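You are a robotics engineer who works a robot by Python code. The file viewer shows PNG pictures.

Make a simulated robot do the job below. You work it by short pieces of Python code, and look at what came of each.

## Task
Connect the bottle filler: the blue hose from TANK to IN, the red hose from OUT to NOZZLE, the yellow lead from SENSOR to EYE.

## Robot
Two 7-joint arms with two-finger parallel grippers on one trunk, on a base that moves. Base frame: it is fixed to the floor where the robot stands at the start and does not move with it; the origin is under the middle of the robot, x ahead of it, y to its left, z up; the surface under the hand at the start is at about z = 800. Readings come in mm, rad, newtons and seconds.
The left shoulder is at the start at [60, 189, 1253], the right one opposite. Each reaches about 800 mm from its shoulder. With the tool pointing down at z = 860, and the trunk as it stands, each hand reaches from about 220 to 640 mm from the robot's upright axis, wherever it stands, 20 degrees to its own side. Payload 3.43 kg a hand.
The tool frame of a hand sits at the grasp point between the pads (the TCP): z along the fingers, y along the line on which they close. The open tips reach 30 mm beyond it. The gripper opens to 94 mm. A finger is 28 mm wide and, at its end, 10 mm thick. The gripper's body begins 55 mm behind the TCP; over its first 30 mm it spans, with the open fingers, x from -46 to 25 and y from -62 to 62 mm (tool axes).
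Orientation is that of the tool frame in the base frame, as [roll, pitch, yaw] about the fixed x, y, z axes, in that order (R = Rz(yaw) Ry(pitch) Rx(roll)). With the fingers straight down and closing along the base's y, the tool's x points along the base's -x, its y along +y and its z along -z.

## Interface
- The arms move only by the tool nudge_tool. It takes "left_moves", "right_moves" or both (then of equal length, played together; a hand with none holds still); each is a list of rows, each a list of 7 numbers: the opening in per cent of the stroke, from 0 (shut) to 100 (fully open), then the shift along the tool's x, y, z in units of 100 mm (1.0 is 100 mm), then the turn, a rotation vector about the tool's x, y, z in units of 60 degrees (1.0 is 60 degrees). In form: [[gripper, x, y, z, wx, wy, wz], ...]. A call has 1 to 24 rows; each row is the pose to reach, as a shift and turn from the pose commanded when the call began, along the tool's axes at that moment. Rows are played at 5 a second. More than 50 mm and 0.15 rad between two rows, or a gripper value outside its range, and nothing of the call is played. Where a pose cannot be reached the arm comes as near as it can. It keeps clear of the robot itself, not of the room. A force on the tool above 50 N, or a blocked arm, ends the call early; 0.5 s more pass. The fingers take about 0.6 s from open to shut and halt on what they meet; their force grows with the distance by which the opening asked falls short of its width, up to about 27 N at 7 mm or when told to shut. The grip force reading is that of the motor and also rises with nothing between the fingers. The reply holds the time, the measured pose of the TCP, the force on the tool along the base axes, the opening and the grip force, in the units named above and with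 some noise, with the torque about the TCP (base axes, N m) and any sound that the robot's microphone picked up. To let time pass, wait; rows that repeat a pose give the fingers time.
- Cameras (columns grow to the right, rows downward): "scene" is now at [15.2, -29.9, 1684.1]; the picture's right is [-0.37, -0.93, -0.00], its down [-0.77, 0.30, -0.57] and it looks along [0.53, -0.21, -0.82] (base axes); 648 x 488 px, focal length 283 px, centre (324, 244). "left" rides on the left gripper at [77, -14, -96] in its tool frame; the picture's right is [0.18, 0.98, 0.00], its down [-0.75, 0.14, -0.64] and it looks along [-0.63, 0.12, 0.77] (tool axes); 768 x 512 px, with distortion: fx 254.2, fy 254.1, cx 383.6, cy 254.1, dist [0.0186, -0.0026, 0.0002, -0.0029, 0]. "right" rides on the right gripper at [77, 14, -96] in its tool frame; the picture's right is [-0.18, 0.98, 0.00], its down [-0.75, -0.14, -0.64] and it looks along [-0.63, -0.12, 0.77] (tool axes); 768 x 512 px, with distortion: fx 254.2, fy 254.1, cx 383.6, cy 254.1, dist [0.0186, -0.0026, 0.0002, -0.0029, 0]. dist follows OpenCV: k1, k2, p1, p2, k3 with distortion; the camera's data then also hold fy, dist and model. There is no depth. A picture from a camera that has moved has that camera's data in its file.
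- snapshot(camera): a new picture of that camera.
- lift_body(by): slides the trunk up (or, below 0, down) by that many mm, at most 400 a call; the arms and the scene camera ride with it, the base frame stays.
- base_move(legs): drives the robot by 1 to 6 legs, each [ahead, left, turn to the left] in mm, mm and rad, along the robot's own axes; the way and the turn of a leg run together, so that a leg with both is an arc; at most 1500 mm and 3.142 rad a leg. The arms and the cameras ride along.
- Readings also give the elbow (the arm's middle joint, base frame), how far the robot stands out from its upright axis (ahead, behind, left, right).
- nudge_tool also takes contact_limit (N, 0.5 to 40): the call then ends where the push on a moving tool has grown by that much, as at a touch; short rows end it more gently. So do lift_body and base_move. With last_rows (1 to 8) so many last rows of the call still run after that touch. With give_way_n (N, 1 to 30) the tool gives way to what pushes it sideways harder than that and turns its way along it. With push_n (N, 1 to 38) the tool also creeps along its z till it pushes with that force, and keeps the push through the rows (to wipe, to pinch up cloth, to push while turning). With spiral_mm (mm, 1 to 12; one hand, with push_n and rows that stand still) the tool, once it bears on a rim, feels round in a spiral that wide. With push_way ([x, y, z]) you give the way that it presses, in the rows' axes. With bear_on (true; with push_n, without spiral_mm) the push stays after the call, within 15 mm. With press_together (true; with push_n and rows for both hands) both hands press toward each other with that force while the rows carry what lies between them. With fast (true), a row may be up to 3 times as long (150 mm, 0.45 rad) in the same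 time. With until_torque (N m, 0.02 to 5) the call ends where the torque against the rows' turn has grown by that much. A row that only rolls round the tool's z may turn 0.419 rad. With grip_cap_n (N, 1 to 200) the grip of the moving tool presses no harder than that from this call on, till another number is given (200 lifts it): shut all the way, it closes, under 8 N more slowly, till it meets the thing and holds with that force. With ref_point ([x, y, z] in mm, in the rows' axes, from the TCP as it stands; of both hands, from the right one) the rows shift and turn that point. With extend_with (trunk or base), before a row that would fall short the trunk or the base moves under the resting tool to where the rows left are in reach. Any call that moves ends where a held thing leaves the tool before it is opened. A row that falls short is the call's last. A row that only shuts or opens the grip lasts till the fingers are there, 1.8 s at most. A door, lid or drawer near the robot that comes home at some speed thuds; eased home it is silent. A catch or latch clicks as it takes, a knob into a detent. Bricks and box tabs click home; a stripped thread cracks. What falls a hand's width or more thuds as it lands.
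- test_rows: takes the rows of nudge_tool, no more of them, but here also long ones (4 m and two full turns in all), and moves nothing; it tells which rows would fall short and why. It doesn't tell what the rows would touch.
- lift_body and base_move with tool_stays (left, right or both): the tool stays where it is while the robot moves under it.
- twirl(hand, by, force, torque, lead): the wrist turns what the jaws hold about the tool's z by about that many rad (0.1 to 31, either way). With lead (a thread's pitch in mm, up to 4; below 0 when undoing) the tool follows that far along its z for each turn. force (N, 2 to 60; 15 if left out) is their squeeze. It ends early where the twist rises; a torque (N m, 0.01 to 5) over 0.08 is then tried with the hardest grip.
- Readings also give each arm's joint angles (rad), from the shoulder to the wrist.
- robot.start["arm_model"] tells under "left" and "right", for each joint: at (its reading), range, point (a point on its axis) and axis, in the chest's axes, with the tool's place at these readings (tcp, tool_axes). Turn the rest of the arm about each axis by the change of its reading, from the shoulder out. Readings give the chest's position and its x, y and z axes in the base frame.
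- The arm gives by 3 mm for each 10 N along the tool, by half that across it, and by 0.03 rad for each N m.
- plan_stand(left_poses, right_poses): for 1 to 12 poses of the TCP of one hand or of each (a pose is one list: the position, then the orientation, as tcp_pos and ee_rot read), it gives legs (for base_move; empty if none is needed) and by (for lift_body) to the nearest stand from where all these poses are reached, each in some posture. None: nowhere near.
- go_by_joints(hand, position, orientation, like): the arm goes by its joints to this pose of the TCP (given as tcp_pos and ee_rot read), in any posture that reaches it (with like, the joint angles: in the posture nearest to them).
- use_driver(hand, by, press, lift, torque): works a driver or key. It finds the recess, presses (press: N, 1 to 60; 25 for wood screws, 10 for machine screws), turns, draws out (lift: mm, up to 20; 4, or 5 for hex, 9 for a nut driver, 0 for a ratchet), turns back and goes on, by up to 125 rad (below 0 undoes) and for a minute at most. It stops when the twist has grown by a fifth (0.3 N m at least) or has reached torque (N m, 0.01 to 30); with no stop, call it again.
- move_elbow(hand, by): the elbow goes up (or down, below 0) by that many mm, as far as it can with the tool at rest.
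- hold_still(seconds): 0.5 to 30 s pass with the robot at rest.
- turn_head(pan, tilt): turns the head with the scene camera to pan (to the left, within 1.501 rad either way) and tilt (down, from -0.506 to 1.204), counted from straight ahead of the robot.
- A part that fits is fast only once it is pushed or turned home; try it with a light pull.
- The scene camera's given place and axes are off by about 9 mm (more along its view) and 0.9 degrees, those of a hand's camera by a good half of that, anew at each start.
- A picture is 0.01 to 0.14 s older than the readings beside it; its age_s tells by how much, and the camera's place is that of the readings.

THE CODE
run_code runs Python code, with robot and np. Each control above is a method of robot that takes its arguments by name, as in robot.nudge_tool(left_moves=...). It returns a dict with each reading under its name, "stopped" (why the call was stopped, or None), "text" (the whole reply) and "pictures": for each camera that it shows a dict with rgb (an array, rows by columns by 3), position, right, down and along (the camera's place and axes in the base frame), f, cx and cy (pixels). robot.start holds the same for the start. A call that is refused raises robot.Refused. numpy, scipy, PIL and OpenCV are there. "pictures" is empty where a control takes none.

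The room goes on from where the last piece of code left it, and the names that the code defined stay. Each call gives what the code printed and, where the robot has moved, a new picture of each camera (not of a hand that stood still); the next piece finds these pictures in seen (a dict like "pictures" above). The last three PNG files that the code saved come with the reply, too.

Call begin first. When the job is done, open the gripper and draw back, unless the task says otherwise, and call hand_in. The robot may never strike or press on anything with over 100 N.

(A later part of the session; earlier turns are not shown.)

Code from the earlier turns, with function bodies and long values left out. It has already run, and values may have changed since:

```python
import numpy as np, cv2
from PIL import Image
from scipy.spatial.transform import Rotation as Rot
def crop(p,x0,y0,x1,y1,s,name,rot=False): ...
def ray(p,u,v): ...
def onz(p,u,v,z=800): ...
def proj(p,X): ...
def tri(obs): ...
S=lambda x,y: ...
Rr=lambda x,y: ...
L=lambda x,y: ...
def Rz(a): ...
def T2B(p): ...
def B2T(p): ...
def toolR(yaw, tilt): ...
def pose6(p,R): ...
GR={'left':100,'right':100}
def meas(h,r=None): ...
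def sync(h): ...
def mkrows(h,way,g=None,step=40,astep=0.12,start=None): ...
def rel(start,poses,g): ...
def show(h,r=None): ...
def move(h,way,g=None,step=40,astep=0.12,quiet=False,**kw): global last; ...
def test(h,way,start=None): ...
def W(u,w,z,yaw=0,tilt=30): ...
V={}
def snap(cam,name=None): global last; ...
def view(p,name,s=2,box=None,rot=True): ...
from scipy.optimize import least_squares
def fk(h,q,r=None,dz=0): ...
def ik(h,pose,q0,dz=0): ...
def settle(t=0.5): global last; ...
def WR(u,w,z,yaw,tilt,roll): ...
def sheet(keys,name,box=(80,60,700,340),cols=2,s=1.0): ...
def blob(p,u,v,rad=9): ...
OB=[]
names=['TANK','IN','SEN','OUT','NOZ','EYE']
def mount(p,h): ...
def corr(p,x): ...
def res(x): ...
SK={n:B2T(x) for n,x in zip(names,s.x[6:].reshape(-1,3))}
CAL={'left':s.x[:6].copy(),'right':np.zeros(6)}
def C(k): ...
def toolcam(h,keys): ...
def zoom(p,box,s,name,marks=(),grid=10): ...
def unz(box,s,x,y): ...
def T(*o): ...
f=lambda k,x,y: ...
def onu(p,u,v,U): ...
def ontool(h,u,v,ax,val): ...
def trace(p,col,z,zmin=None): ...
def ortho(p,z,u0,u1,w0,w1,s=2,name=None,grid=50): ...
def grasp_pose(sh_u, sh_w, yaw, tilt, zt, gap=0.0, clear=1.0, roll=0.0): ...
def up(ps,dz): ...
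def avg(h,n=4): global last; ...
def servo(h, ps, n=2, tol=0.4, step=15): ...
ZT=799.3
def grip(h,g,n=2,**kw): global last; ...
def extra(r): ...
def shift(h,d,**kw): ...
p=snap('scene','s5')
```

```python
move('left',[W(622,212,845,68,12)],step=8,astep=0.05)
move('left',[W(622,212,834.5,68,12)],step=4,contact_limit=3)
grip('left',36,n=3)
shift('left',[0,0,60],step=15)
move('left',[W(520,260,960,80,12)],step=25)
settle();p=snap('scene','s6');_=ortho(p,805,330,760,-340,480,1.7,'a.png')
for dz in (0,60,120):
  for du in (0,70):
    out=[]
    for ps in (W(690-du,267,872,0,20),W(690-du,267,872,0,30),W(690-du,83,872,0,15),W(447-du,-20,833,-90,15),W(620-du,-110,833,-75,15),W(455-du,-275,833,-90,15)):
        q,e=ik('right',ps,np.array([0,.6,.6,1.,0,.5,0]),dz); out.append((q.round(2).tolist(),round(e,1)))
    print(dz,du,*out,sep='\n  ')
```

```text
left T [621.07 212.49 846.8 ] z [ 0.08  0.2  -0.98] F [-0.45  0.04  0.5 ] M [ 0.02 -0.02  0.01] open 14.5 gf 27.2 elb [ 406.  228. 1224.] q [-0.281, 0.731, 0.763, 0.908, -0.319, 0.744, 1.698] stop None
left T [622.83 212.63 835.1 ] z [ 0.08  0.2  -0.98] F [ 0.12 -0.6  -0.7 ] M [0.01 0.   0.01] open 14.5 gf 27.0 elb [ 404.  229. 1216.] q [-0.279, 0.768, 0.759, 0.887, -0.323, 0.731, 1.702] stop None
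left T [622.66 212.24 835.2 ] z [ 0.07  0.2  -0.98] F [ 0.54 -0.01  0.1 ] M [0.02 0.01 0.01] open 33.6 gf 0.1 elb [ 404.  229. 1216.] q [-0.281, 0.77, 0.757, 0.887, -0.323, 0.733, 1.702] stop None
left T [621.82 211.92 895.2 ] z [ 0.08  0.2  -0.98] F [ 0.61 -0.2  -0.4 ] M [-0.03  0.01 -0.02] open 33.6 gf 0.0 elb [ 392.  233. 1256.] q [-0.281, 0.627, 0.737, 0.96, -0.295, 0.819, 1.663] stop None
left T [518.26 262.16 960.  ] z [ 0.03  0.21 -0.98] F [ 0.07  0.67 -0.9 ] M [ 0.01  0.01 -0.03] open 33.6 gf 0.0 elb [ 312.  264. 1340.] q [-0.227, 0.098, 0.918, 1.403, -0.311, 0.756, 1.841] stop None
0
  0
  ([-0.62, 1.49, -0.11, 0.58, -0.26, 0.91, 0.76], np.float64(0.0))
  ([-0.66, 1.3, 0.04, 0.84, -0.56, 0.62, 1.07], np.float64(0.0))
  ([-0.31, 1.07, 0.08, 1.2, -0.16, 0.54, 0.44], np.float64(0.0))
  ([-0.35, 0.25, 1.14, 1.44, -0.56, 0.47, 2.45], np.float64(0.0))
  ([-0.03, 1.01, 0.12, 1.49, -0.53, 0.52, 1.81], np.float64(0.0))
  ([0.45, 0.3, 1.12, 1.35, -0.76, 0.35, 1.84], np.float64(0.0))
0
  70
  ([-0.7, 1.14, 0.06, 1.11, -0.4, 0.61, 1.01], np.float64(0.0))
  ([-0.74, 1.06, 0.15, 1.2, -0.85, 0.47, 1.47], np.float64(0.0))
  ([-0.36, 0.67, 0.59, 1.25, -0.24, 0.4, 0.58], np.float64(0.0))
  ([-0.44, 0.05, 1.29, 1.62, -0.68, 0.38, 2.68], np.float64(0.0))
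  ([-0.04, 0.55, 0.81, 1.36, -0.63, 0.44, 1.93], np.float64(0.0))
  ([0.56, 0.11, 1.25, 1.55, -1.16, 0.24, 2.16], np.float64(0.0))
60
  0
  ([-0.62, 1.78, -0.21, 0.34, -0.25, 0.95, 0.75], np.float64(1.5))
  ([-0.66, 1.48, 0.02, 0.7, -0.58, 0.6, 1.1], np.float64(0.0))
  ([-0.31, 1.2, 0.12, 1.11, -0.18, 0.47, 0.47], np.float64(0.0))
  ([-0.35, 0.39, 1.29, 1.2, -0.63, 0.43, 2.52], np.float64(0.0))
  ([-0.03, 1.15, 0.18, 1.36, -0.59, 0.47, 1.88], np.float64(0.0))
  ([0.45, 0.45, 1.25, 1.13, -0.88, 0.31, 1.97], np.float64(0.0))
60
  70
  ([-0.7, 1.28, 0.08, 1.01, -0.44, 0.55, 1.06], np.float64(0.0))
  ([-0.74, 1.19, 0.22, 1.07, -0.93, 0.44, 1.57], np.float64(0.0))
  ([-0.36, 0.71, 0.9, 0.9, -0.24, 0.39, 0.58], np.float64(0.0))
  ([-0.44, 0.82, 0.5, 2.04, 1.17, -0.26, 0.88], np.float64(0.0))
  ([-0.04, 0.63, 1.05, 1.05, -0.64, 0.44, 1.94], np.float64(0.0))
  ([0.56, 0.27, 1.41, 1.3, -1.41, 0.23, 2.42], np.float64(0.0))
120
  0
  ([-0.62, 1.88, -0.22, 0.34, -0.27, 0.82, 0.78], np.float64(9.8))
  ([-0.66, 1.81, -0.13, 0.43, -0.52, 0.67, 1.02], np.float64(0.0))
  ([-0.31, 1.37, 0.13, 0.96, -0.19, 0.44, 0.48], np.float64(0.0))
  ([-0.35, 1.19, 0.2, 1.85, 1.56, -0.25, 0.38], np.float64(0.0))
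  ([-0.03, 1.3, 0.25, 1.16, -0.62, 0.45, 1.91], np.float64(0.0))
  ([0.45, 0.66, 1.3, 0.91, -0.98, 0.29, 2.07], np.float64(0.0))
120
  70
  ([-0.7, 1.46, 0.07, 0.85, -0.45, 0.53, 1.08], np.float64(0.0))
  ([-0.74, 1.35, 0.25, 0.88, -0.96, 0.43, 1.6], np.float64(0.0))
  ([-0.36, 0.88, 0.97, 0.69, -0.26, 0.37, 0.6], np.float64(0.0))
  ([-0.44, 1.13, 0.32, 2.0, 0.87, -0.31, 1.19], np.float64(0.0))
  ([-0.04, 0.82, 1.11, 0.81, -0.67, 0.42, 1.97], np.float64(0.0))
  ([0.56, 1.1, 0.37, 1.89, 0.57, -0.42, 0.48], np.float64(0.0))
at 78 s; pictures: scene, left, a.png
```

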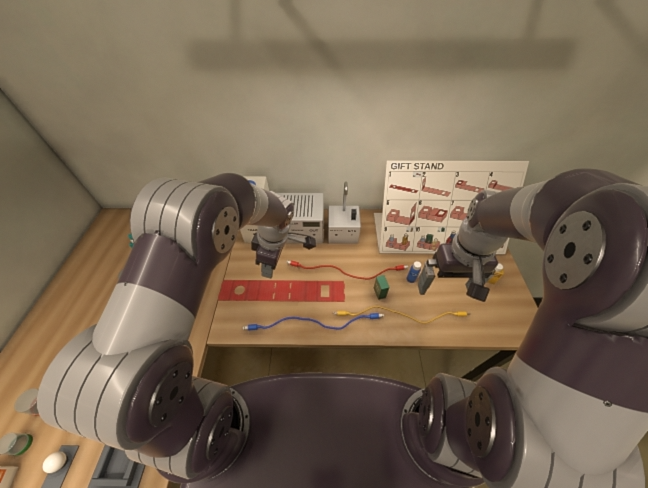

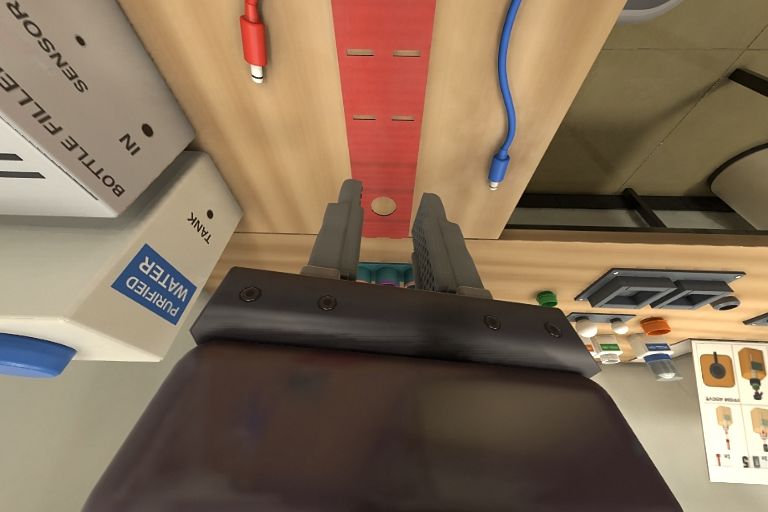

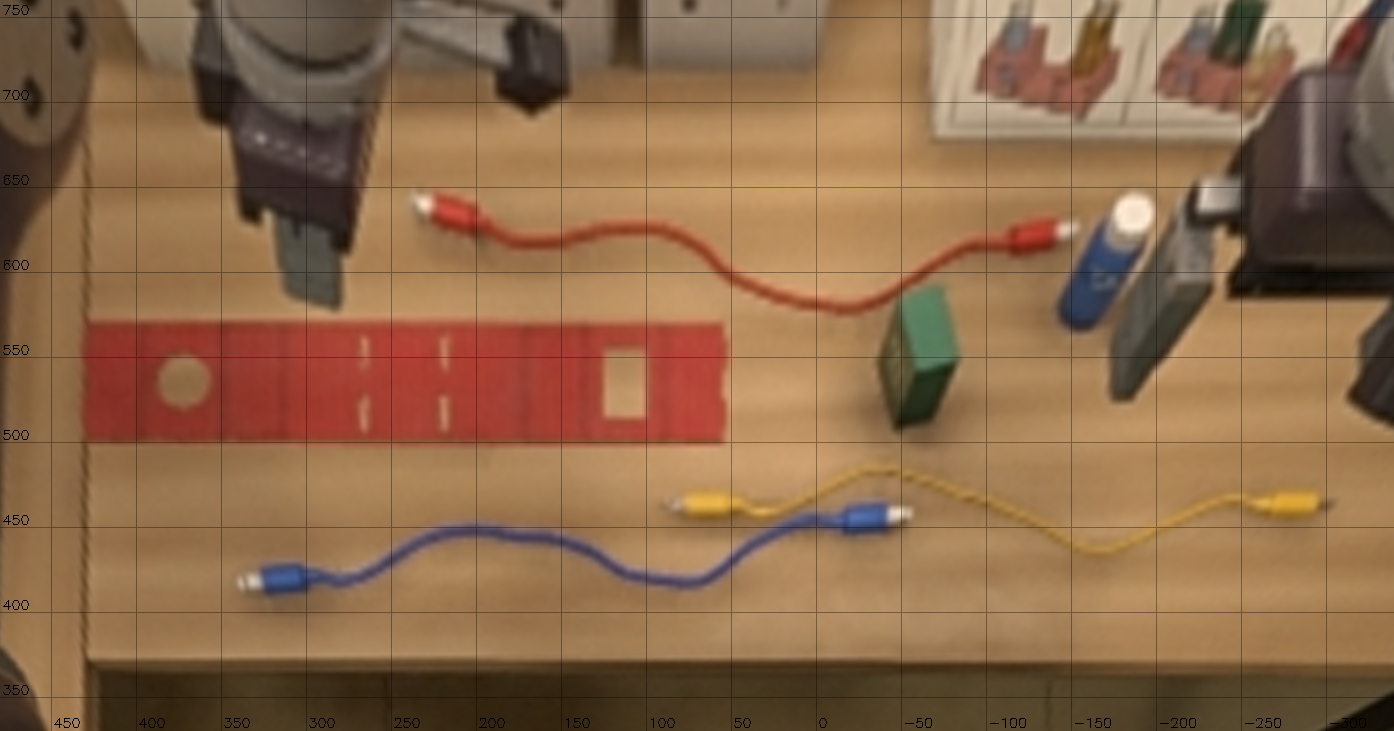

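```python
move('left',[W(420,335,960,80,12)],step=25)
last=robot.base_move(legs=[[50,0,0]]);extra(last);print(B2T([*last['robot x, y, heading'][:2],0]),last['robot x, y, heading'],last['chest position'])
settle();sync('left');sync('right');show('left');show('right')
views={'q1':WR(560,-20,980,15,20,0),'q2':WR(620,70,890,0,25,0),'q3':WR(650,55,875,0,20,0),'q4':WR(620,60,905,35,20,0),'q5':WR(590,100,900,0,30,-20),'q6':WR(610,110,900,-25,25,0),'q7':WR(590,80,900,0,30,20),'q8':WR(640,120,960,10,5,0)}
test('right',list(views.values()))
```

```text
left T [419.56 334.71 961.4 ] z [ 0.03  0.21 -0.98] F [ 0.54 -0.01 -0.3 ] M [-0.    0.04  0.01] open 33.6 gf 0.1 elb [ 257.  299. 1384.] q [-0.037, -0.154, 0.911, 1.901, -0.452, 0.496, 1.82] stop None
[139.37 110.42   0.  ] [169.6, 53.4, -0.356] [169.4, 54.1, 1136.8]
left T [469.41 335.67 962.1 ] z [ 0.03  0.21 -0.98] F [ 0.43  0.27 -0.1 ] M [-0.04 -0.   -0.01] open 33.6 gf 0.1 elb [ 306.  297. 1386.] q [-0.037, -0.154, 0.911, 1.901, -0.452, 0.496, 1.82] stop None
right T [ 461.22 -145.23 1055.1 ] z [-0.  0. -1.] F [ 0.65  0.25 -0.3 ] M [ 0.03  0.01 -0.02] open 93.9 gf 0.0 elb [ 253.  -90. 1431.] q [0.267, -0.206, 0.569, 2.004, 0.0, 0.777, -0.269] stop None
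right hand would fall short: row 8 (row 8: the arm can't take that pose from this posture; short by 51.0 mm and 0.349 rad; another posture of the arm reaches the last pose; with extend_with the robot looks for a place from which the rows are in reach)
at 82 s; pictures: scene, right, left
```

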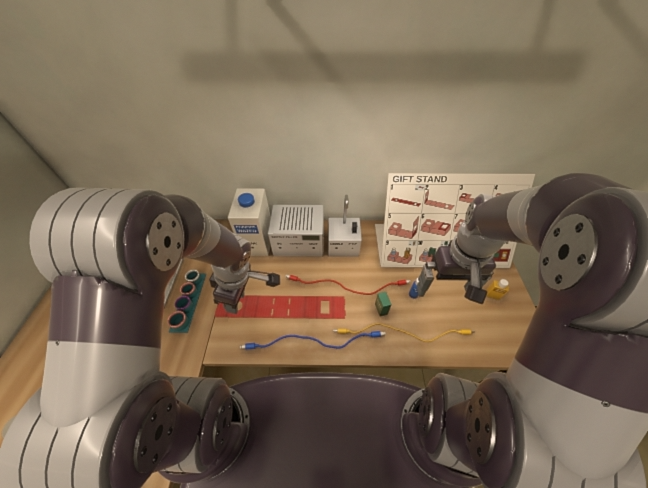

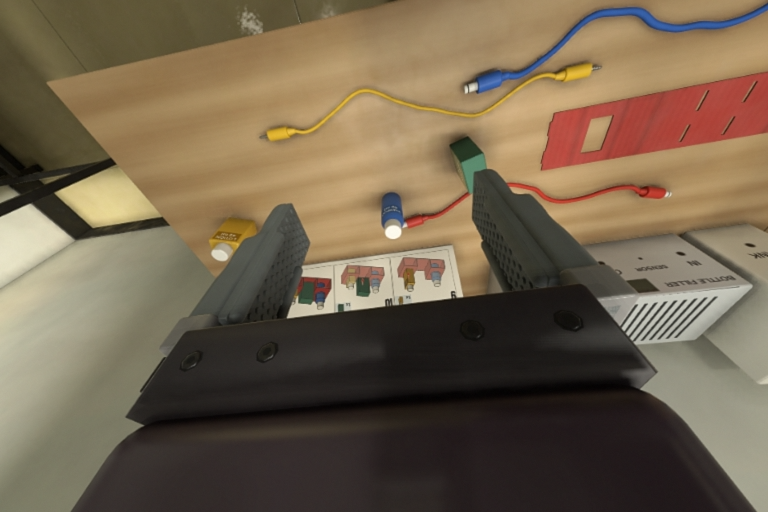

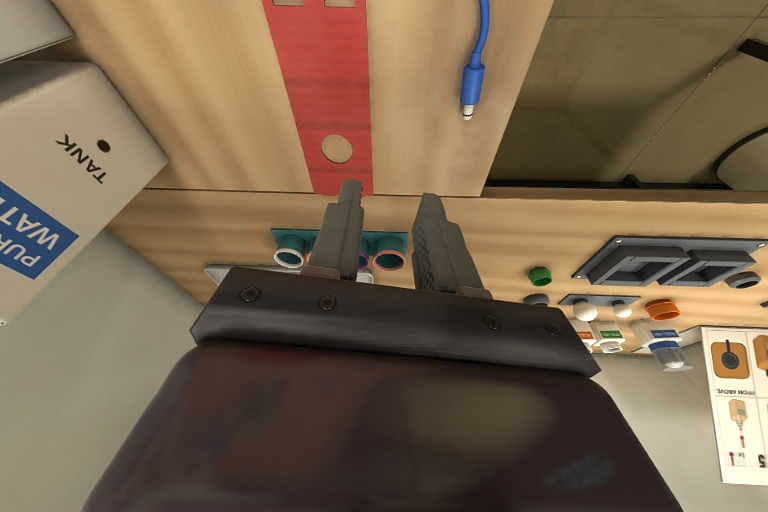

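```python
views={'q1':WR(560,-20,980,15,15,0),'q2':WR(620,70,890,0,20,0),'q3':WR(655,55,875,0,18,0),'q4':WR(630,60,905,35,12,0),'q5':WR(610,130,900,0,20,-20),'q6':WR(620,130,900,-30,20,0),'q7':WR(640,120,940,10,5,0),'q8':WR(630,70,900,-10,10,15),'q9':WR(660,180,875,0,20,0)}
t=test('right',list(views.values()))
if 'every row' in t['text']:
    for k,ps in views.items():
        move('right',[ps],step=25,astep=0.1);settle();snap('right',k)
    sheet(list(views),'a.png')
```

```text
every row is in reach
right T [559.06 -20.82 981.2 ] z [ 0.25  0.07 -0.97] F [-0.16  0.69  0.1 ] M [ 0.   -0.04  0.04] open 93.9 gf 0.0 elb [ 344.  -55. 1395.] q [-0.127, 0.072, 0.674, 1.869, 0.124, 0.269, -0.239] stop None
right T [620.23  70.96 890.7 ] z [ 0.34  0.   -0.94] F [ 0.22 -0.02  0.5 ] M [ 0.    0.   -0.01] open 93.9 gf 0.1 elb [ 395.    5. 1299.] q [-0.386, 0.328, 0.997, 1.29, -0.579, 0.241, 0.937] stop None
right T [655.32  52.8  875.8 ] z [ 0.31  0.   -0.95] F [-0.77 -0.51 -0.7 ] M [0.02 0.02 0.01] open 93.9 gf 0.2 elb [ 429.    0. 1285.] q [-0.312, 0.538, 0.791, 1.272, -0.38, 0.262, 0.672] stop None
right T [631.25  59.76 905.1 ] z [ 0.17  0.12 -0.98] F [ 0.17  0.39 -0.2 ] M [ 0.01 -0.01  0.  ] open 93.9 gf 0.0 elb [ 428.  -12. 1316.] q [-0.267, 0.504, 0.648, 1.419, 0.182, 0.379, -0.499] stop None
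right T [610.   128.83 901.1 ] z [ 0.34 -0.32 -0.88] F [ 0.57 -0.1   0.1 ] M [-0.02 -0.01  0.01] open 93.9 gf 0.0 elb [ 388.   76. 1277.] q [-0.667, 0.541, 0.833, 1.124, -0.777, 0.731, 1.23] stop None
right T [619.25 128.72 900.1 ] z [ 0.3  -0.17 -0.94] F [ 0.03 -0.63  0.2 ] M [-0.01 -0.    0.  ] open 93.9 gf 0.1 elb [ 396.   54. 1284.] q [-0.581, 0.482, 0.885, 1.101, -0.579, 0.592, 1.587] stop None
right T [640.27 119.09 939.  ] z [ 0.08  0.01 -1.  ] F [-0.24  0.34  0.2 ] M [ 0.01 -0.02 -0.03] open 93.9 gf 0.0 elb [ 425.   26. 1308.] q [-0.421, 0.562, 0.625, 1.145, -0.033, 0.73, 0.279] stop None
right T [629.49  69.15 900.2 ] z [ 0.22  0.22 -0.95] F [0.68 0.47 0.1 ] M [-0.   -0.02  0.01] open 93.9 gf 0.0 elb [ 415.  -21. 1305.] q [-0.246, 0.387, 0.89, 1.292, 0.496, 0.337, 0.005] stop None
right T [659.45 182.08 877.1 ] z [ 0.34 -0.   -0.94] F [-0.94  0.5   0.4 ] M [ 0.03 -0.02  0.  ] open 93.9 gf 0.1 elb [ 421.   70. 1261.] q [-0.576, 0.721, 0.674, 1.059, -0.473, 0.435, 0.99] stop None
at 103 s; pictures: scene, right, a.png
```

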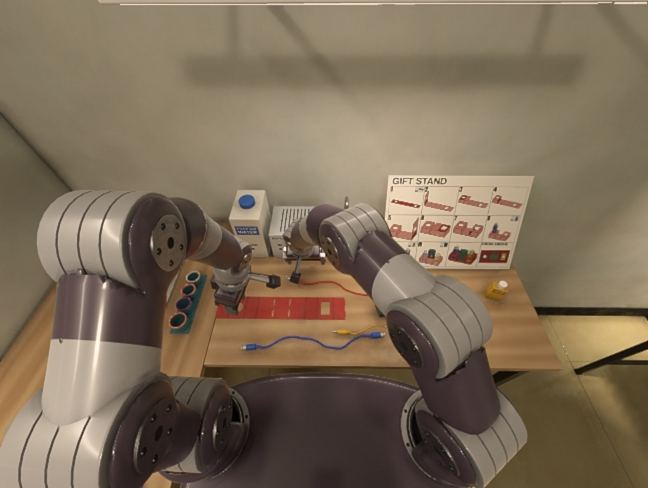

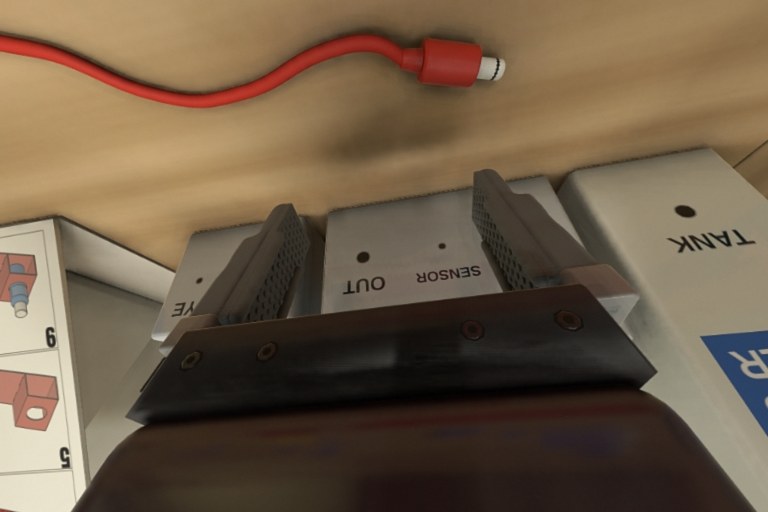

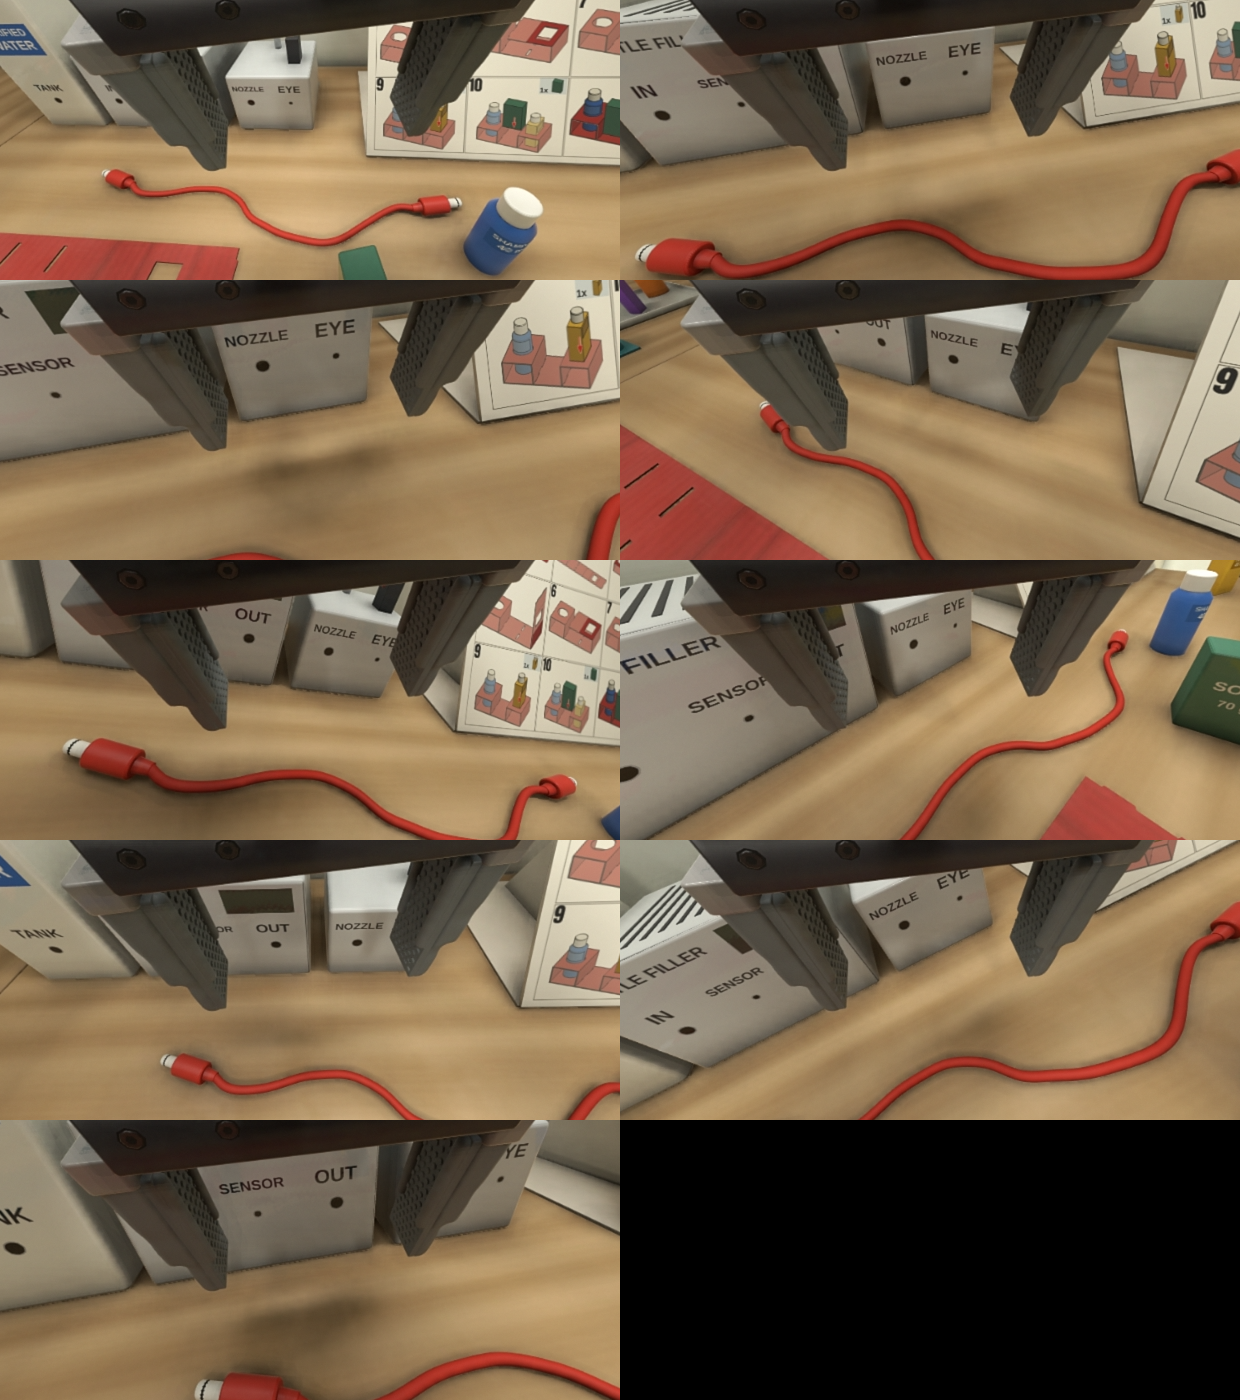

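```python
sh={'q1':dict(TANK=(58,100),NOZ=(251,102),EYE=(291,102)),
'q2':dict(IN=(662,115),SEN=(741,104),NOZ=(905,81),EYE=(965,73)),
'q3':dict(SEN=(56,395),NOZ=(263,366),EYE=(336,355)),
'q4':dict(OUT=(881,342),NOZ=(953,359)),
'q5':dict(OUT=(249,638),NOZ=(329,651),EYE=(377,659)),
'q6':dict(SEN=(749,718),NOZ=(914,644),EYE=(956,625)),
'q7':dict(TANK=(55,949),OUT=(276,944),NOZ=(357,943)),
'q8':dict(IN=(687,1030),SEN=(756,997),NOZ=(904,925),EYE=(959,898)),
'q9':dict(TANK=(15,1248),SEN=(258,1214),OUT=(337,1202),EYE=(500,1179))}
OBR=[]
for k,d in sh.items():
    for n,(x,y) in d.items():
        u,v=699-x%620,339-y%280
        b=blob(V[k],u,v,rad=13 if n in('TANK','IN') and k!='q1' else 8);OBR.append((k,n,b[0],b[1]))
        if np.hypot(b[0]-u,b[1]-v)>1.5: print('moved',k,n,u,v,b)
OBL=list(OB)
for k,n,u,v,rad in [('r1','TANK',268,206,11),('r3','IN',216,67,34),('r5','IN',223,35,27),('r5','TANK',269,223,11)]:
    uv=proj(C(k),T2B(SK[n]))[0];b=blob(V[k],*uv,rad=rad);print(k,n,uv,b);OBL.append((k,n,b[0],b[1]))
def fit(OBS,X0):
    keys=sorted({o[0] for o in OBS})
    def res(x):
        X=x[12:30].reshape(-1,3);o=[];D=x[30:].reshape(-1,6)
        cams={k:corr(V[k],(x[:6] if V[k]['cam']=='left' else x[6:12])+D[i]) for i,k in enumerate(keys)}
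        for k,n,u,v in OBS: o+=list(proj(cams[k],X[names.index(n)])[0]-[u,v])
        return np.r_[np.array(o)/0.25,x[:3]/4,x[3:6]/0.008,x[6:9]/4,x[9:12]/0.008,(D[:,:3]/0.35).ravel(),(D[:,3:]/0.001).ravel()]
    s=least_squares(res,np.r_[CAL['left'],CAL['right'],X0.ravel(),np.zeros(6*len(keys))])
    print('px',np.std(s.fun[:2*len(OBS)])*.25,'pose',s.x[30:].reshape(-1,6).std(0)*[1,1,1,1000,1000,1000])
    return s
X0=np.array([T2B(SK[n]) for n in names])
for nm,O in (('L',OBL),('R',OBR),('both',OBL+OBR)):
    s=fit(O,X0);print(nm,s.x[:3],np.degrees(s.x[3:6]),s.x[6:9],np.degrees(s.x[9:12]));print(np.array([B2T(x) for x in s.x[12:30].reshape(-1,3)]))
move('right',[W(600,100,930,0,20),W(480,-20,950,-30,15)],g=30,step=25)
```

```text
r1 TANK [268.57 203.43] (np.float64(268.5732649150951), np.float64(204.91057352823984), np.float64(63.8250773993808))
r3 IN [216.95  66.47] (np.float64(218.8287864699717), np.float64(65.87079452030274), np.float64(737.521687883074))
r5 IN [227.15  34.37] (np.float64(222.56055842947677), np.float64(36.21201330115162), np.float64(394.52135966926966))
r5 TANK [271.84 221.44] (np.float64(269.88817428433146), np.float64(223.2992906411547), np.float64(66.63692125049465))
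px 0.07860678175682982 pose [0.37 0.31 0.26 0.49 0.56 0.32]
L [-3.68  4.91 -5.59] [-0.42  0.09 -0.13] [0. 0. 0.] [ 0. -0. -0.]
[[712.29 358.07 849.03]
 [712.66 267.81 848.94]
 [712.76 212.76 849.05]
 [712.99 157.74 849.1 ]
 [713.38  83.75 849.11]
 [713.34  32.02 849.19]]
px 0.12989067560012654 pose [0.43 0.29 0.46 0.54 0.53 0.3 ]
R [0. 0. 0.] [0. 0. 0.] [-0.95  2.25  8.07] [0.04 0.38 0.1 ]
[[712.28 356.9  849.4 ]
 [713.88 268.85 848.  ]
 [713.25 212.87 848.48]
 [713.46 157.92 848.31]
 [713.92  84.02 847.97]
 [714.11  31.97 847.78]]
px 0.1030912365262956 pose [0.4  0.32 0.36 0.53 0.57 0.35]
both [-3.8   4.69 -5.35] [-0.42  0.13 -0.11] [-1.14  2.41  7.49] [-0.03  0.4  -0.06]
[[712.32 358.06 848.82]
 [712.67 267.88 848.72]
 [712.92 212.84 848.75]
 [713.19 157.82 848.76]
 [713.62  83.86 848.71]
 [713.81  31.93 848.69]]
right T [479.19 -20.51 950.2 ] z [ 0.22 -0.13 -0.97] F [-0.01  0.32  0.3 ] M [ 0.02 -0.    0.03] open 28.0 gf 0.1 elb [ 298.  -38. 1383.] q [-0.332, -0.225, 1.08, 1.878, -0.712, 0.307, 1.538] stop None
at 106 s; pictures: scene, right
```

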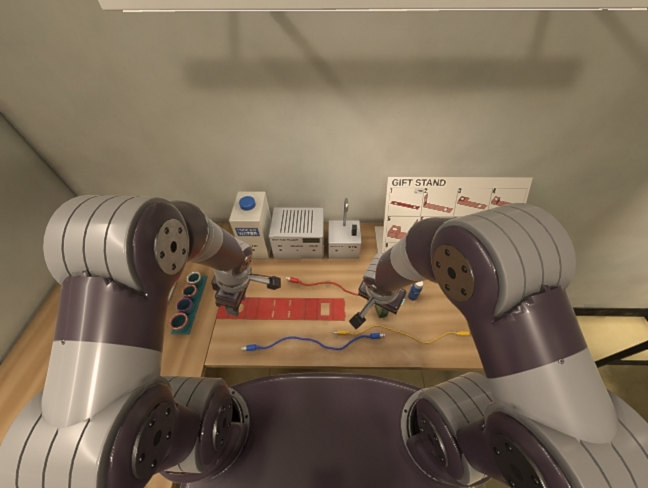

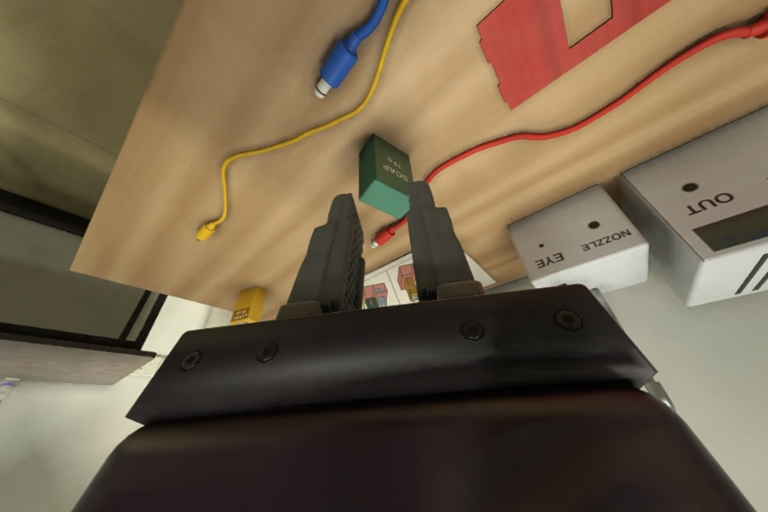

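```python
CAL={'left':s.x[:6].copy(),'right':s.x[6:12].copy()}
SK={n:B2T(x) for n,x in zip(names,s.x[12:30].reshape(-1,3))}
TC={'left':toolcam('left',['l%d'%i for i in range(2,12)]+['r1','r2','r3','r4','r5']),'right':toolcam('right',['q%d'%i for i in range(1,10)])}
print(TC['left']['position'],TC['right']['position'])
def msnap(cam,name=None,n=4):
    ps=[]
    for i in range(n):
        settle();ps.append(snap(cam))
    p=dict(ps[-1]);p['position']=np.mean([q['position'] for q in ps],0)
    Rm=Rot.from_matrix([np.stack([q['right'],q['down'],q['along']],1) for q in ps]).mean().as_matrix()
    p['right'],p['down'],p['along']=Rm.T
    p['rgb']=np.mean([q['rgb'] for q in ps],0).round().astype(np.uint8)
    for k in 'LR': p[k]=(np.mean([q[k][0] for q in ps],0),Rot.from_matrix([q[k][1] for q in ps]).mean().as_matrix())
    if name: V[name]=p
    return p
t1=test('left',[W(412,305,870,90,22),W(412,305,833,90,22)]);t2=test('right',[W(447,-20,940,-90,18),W(447,-15,833,-90,18)])
move('left',[W(412,310,930,90,22),W(412,308,868,90,22)],g=34,step=20)
move('right',[W(447,-15,940,-90,18),W(447,-18,875,-90,18)],g=30,step=20,astep=0.1)
msnap('left','b1');msnap('right','b2')
_=ortho(C('b1'),ZT+7.5,375,455,270,370,10,'a.png',grid=10)
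_=ortho(C('b2'),ZT+7.5,410,490,-80,20,10,'b.png',grid=10)
```

```text
[  75.36  -17.74 -102.67] [ 70.07  12.93 -91.57]
every row is in reach
every row is in reach
left T [412.38 308.42 867.2 ] z [ 0.    0.38 -0.93] F [-0.26  0.12 -0.2 ] M [ 0.01  0.   -0.02] open 31.7 gf 0.1 elb [ 322.  263. 1315.] q [-0.321, -0.192, 1.501, 1.6, -0.838, 0.503, 2.677] stop None
right T [447.35 -18.43 875.8 ] z [-0.   -0.31 -0.95] F [-0.22 -0.83 -1.1 ] M [-0.01  0.03 -0.02] open 28.0 gf 0.0 elb [ 340.  -10. 1314.] q [-0.445, -0.038, 1.353, 1.501, -0.567, 0.543, 2.543] stop None
at 116 s; pictures: scene, right, left, a.png, b.png
```

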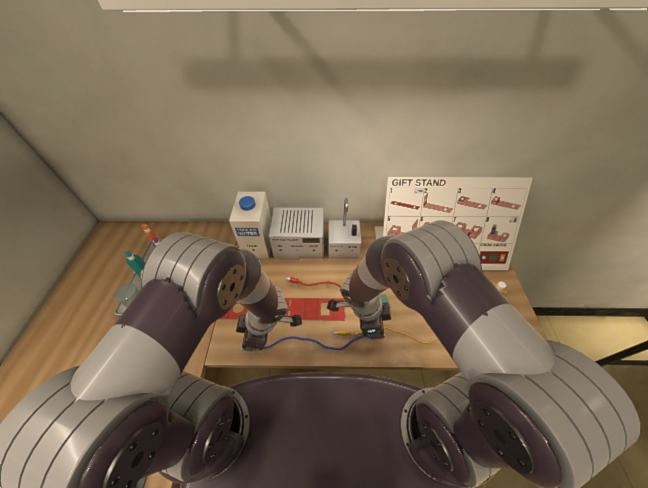

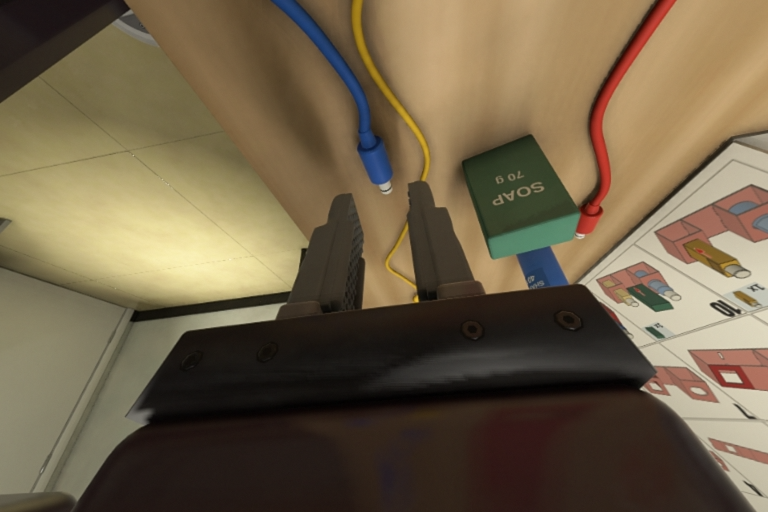

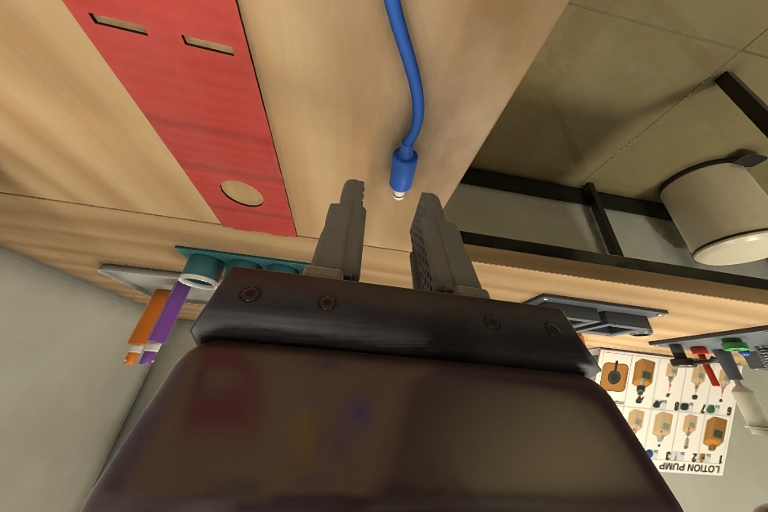

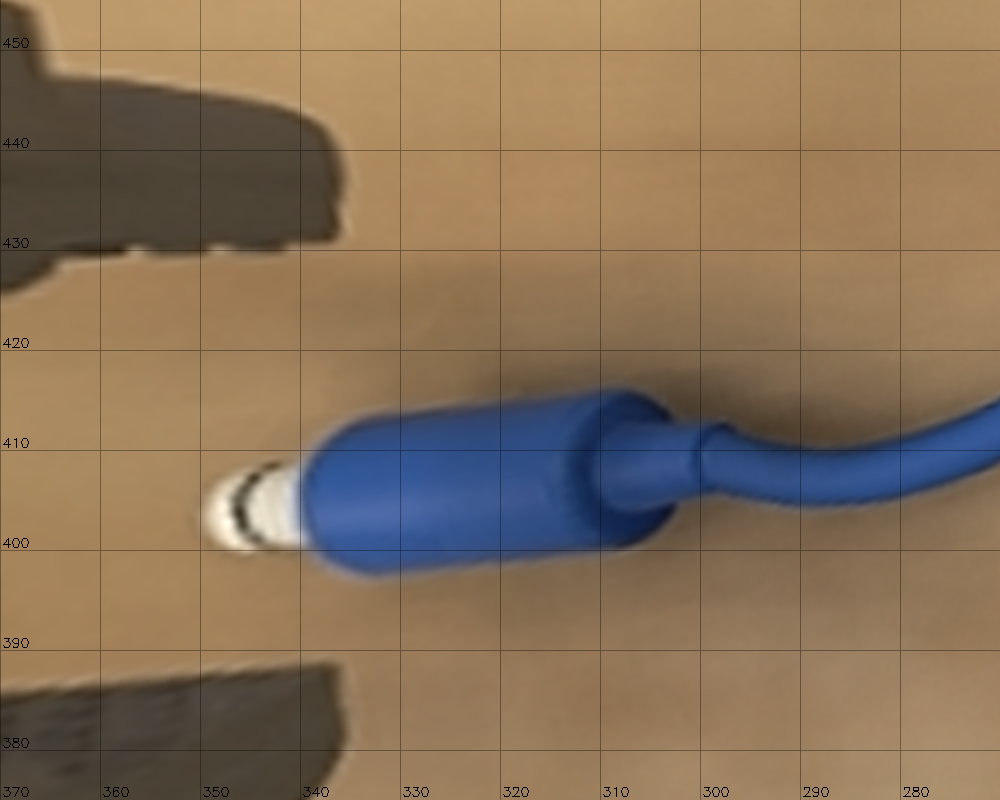

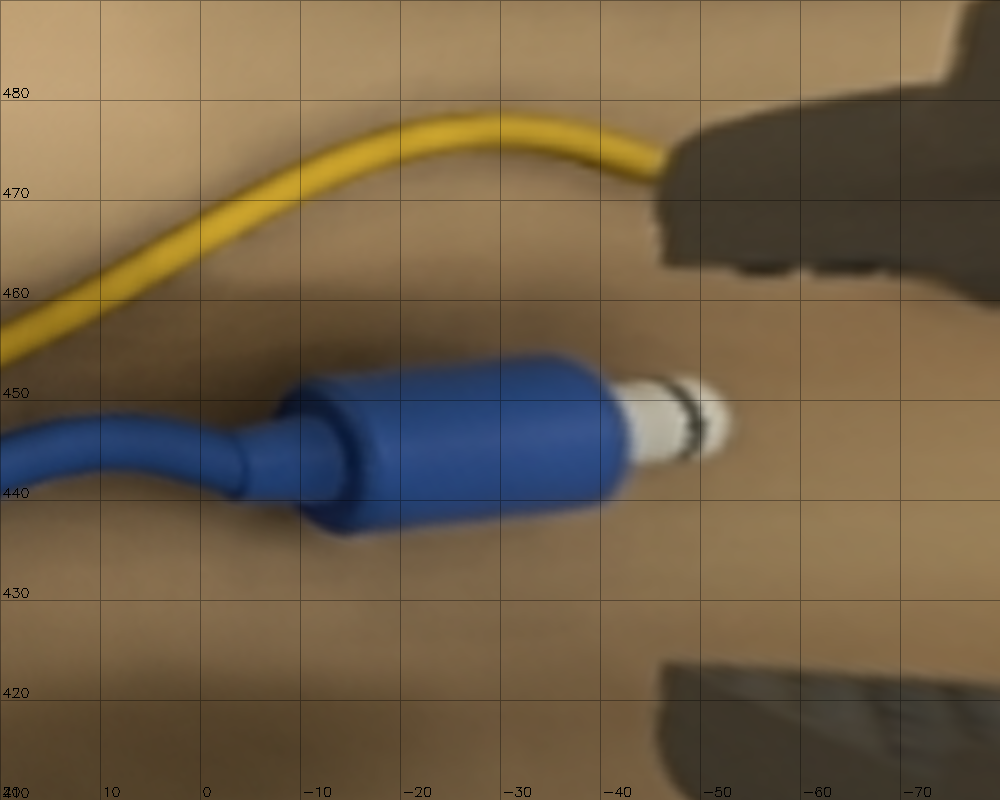

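```python
def descend(h,G,g=None):
    if g is not None: GR[h]=g
    servo(h,up(G,14),n=1)
    move(h,[up(G,3)],step=4,contact_limit=3,quiet=True)
    if not last['stopped']: move(h,[up(G,-3)],step=0.75,contact_limit=2,quiet=True)
    p,R,F=avg(h,3);show(h)
    print('lowest tip z',[B2T(p+R@[14,y,30])[2].round(2) for y in(-14,14)],'err',B2T(p-G[0]),'F',B2T(F))
GL=grasp_pose(405.4,332,96,22,ZT,gap=0.5,clear=0.5)
GRr=grasp_pose(446.7,-36.7,-84.4,18,ZT,gap=0.5,clear=0.5)
descend('left',GL,30);descend('right',GRr,26)
msnap('left','b3');msnap('right','b4')
Image.fromarray(np.hstack([zoom(V['b3'],(330,130,470,290),4,None),zoom(V['b4'],(310,130,450,290),4,None)])).save('a.png')
```

```text
servo err [-1.32 -0.01  0.44] [ 0.15 -0.28 -0.  ] F [-0.31 -0.4  -0.13]
  >> stopped in row 5 (left hand): the force on the tool changed by as much as was asked; the commanded pose now lies on the row's line, as far along as the tool got
left T [407.36 305.86 832.7 ] z [-0.03  0.37 -0.93] F [0.17 1.24 0.4 ] M [0.01 0.06 0.  ] open 28.7 gf 0.1 elb [ 334.  256. 1284.] q [-0.323, -0.087, 1.597, 1.45, -0.838, 0.485, 2.794] stop None
lowest tip z [np.float64(799.72), np.float64(799.55)] err [-0.62 -1.56 -0.16] F [0.25 0.66 0.77]
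servo err [0.88 1.15 0.44] [ 0.36 -0.05 -0.06] F [ 0.06  0.88 -0.17]
  >> stopped in row 3 (right hand): the force on the tool changed by as much as was asked; the commanded pose now lies on the row's line, as far along as the tool got
right T [444.97 -11.1  836.5 ] z [ 0.03 -0.3  -0.95] F [-0.15 -0.16  1.1 ] M [-0.01  0.01  0.01] open 24.9 gf 0.1 elb [ 348.    1. 1284.] q [-0.476, 0.051, 1.45, 1.388, -0.681, 0.464, 2.606] stop None
lowest tip z [np.float64(803.65), np.float64(803.69)] err [0.53 2.63 3.84] F [-0.13  0.16  0.77]
at 137 s; pictures: scene, right, left, a.png
```

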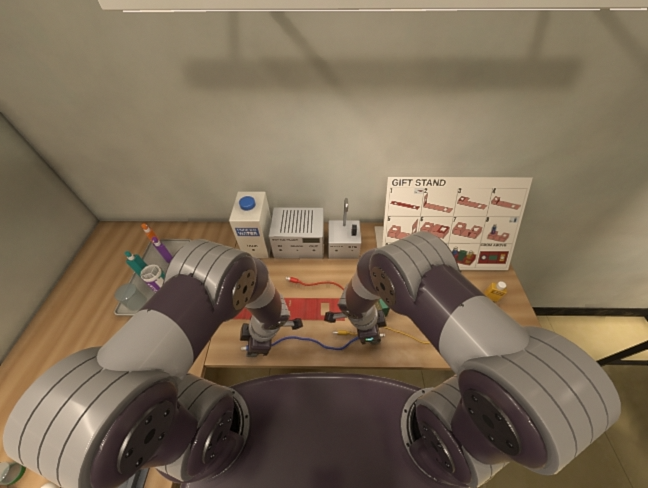

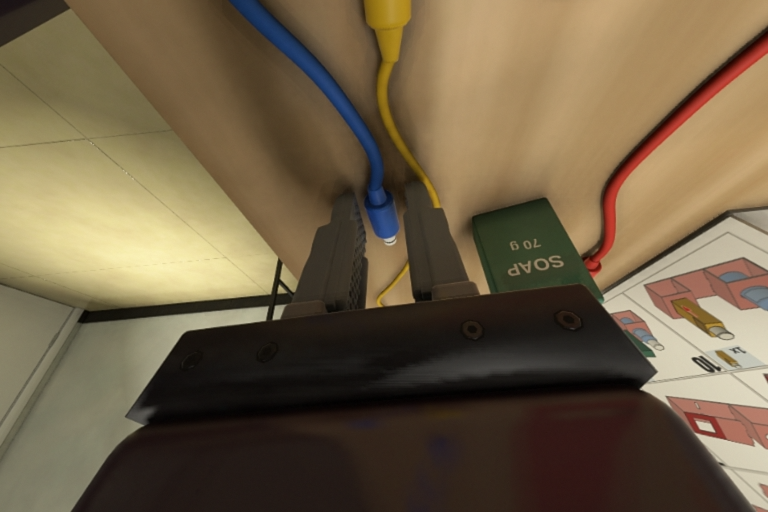

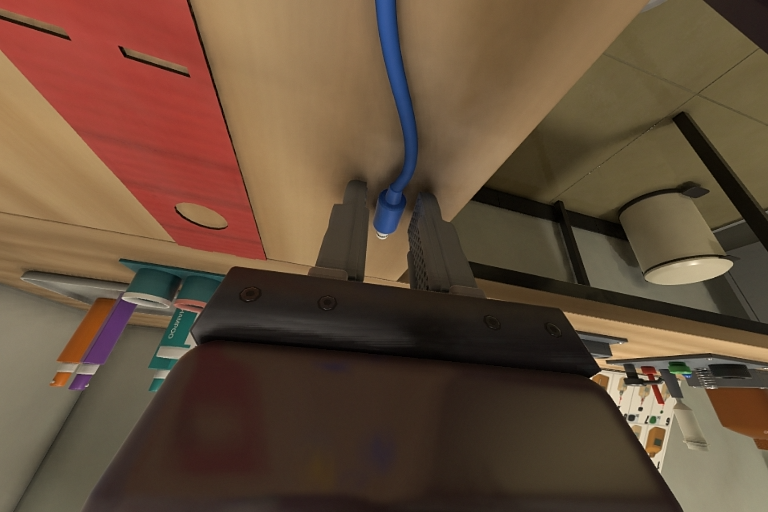

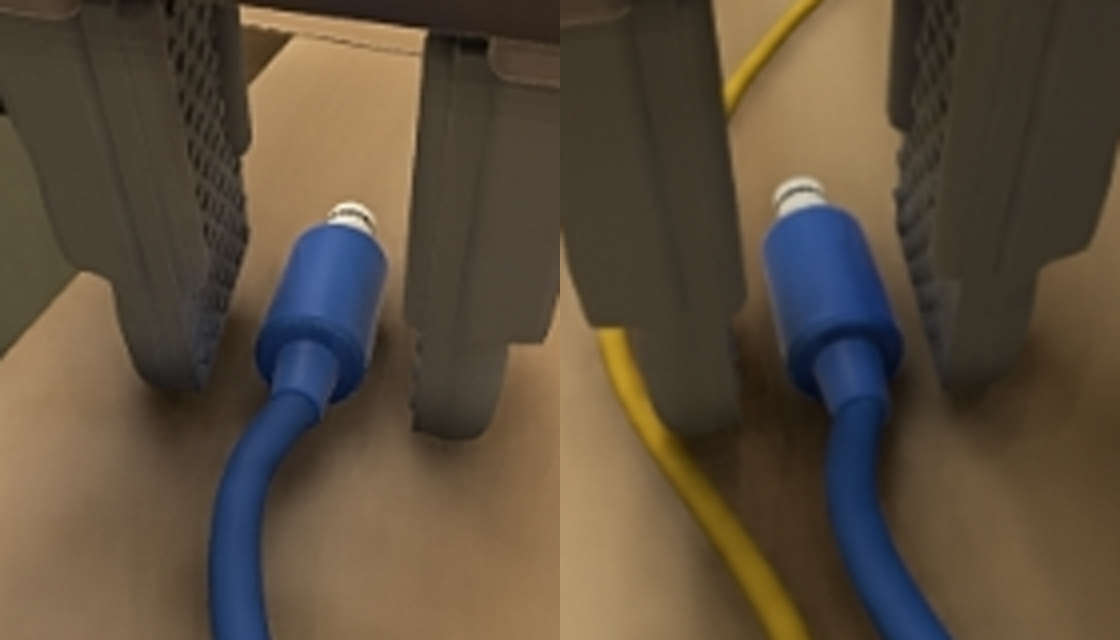

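```python
shift('right',[0,0,2.5],quiet=True)
shift('right',[-2.5,-3.0,0])
shift('right',[0,0,-9],step=0.75,contact_limit=2)
p,R,F=avg('right');print([B2T(p+R@[14,y,30])[2].round(2) for y in(-14,14)],'err',B2T(p-GRr[0]),'F',B2T(F))
shift('left',[-0.2,1.5,0.2])
p,R,F=avg('left');print([B2T(p+R@[14,y,30])[2].round(2) for y in(-14,14)],'err',B2T(p-GL[0]),'F',B2T(F))
msnap('left','b3');msnap('right','b4')
Image.fromarray(np.hstack([zoom(V['b3'],(330,130,470,290),4,None),zoom(V['b4'],(310,130,450,290),4,None)])).save('a.png')
```

```text
right T [442.09 -17.55 838.8 ] z [ 0.03 -0.3  -0.95] F [-0.48 -0.72  0.  ] M [ 0.01 -0.03  0.02] open 24.9 gf 0.1 elb [ 347.    1. 1289.] q [-0.468, 0.028, 1.457, 1.407, -0.691, 0.461, 2.606] stop None
  >> stopped in row 9 (right hand): the force on the tool changed by as much as was asked; the commanded pose now lies on the row's line, as far along as the tool got
right T [442.16 -15.49 832.5 ] z [ 0.03 -0.3  -0.95] F [-0.37 -1.    2.6 ] M [-0.    0.01  0.03] open 24.8 gf 0.1 elb [ 349.    2. 1282.] q [-0.471, 0.049, 1.468, 1.382, -0.696, 0.457, 2.616] stop stopped in row 9 (right hand): the force on the tool changed by as much as was asked; the commanded pose now lies on the row's line, as far along as the tool got
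[np.float64(799.65), np.float64(799.69)] err [-2.29 -1.77 -0.16] F [ 0.68 -1.21  2.5 ]
left T [407.44 308.45 833.6 ] z [-0.03  0.37 -0.93] F [-0.76 -0.82  0.6 ] M [0.01 0.   0.03] open 28.7 gf 0.0 elb [ 331.  257. 1286.] q [-0.319, -0.093, 1.599, 1.454, -0.841, 0.483, 2.794] stop None
[np.float64(800.75), np.float64(800.58)] err [-0.51  0.94  0.86] F [-0.3  -0.06 -0.05]
at 149 s; pictures: scene, right, a.png
```

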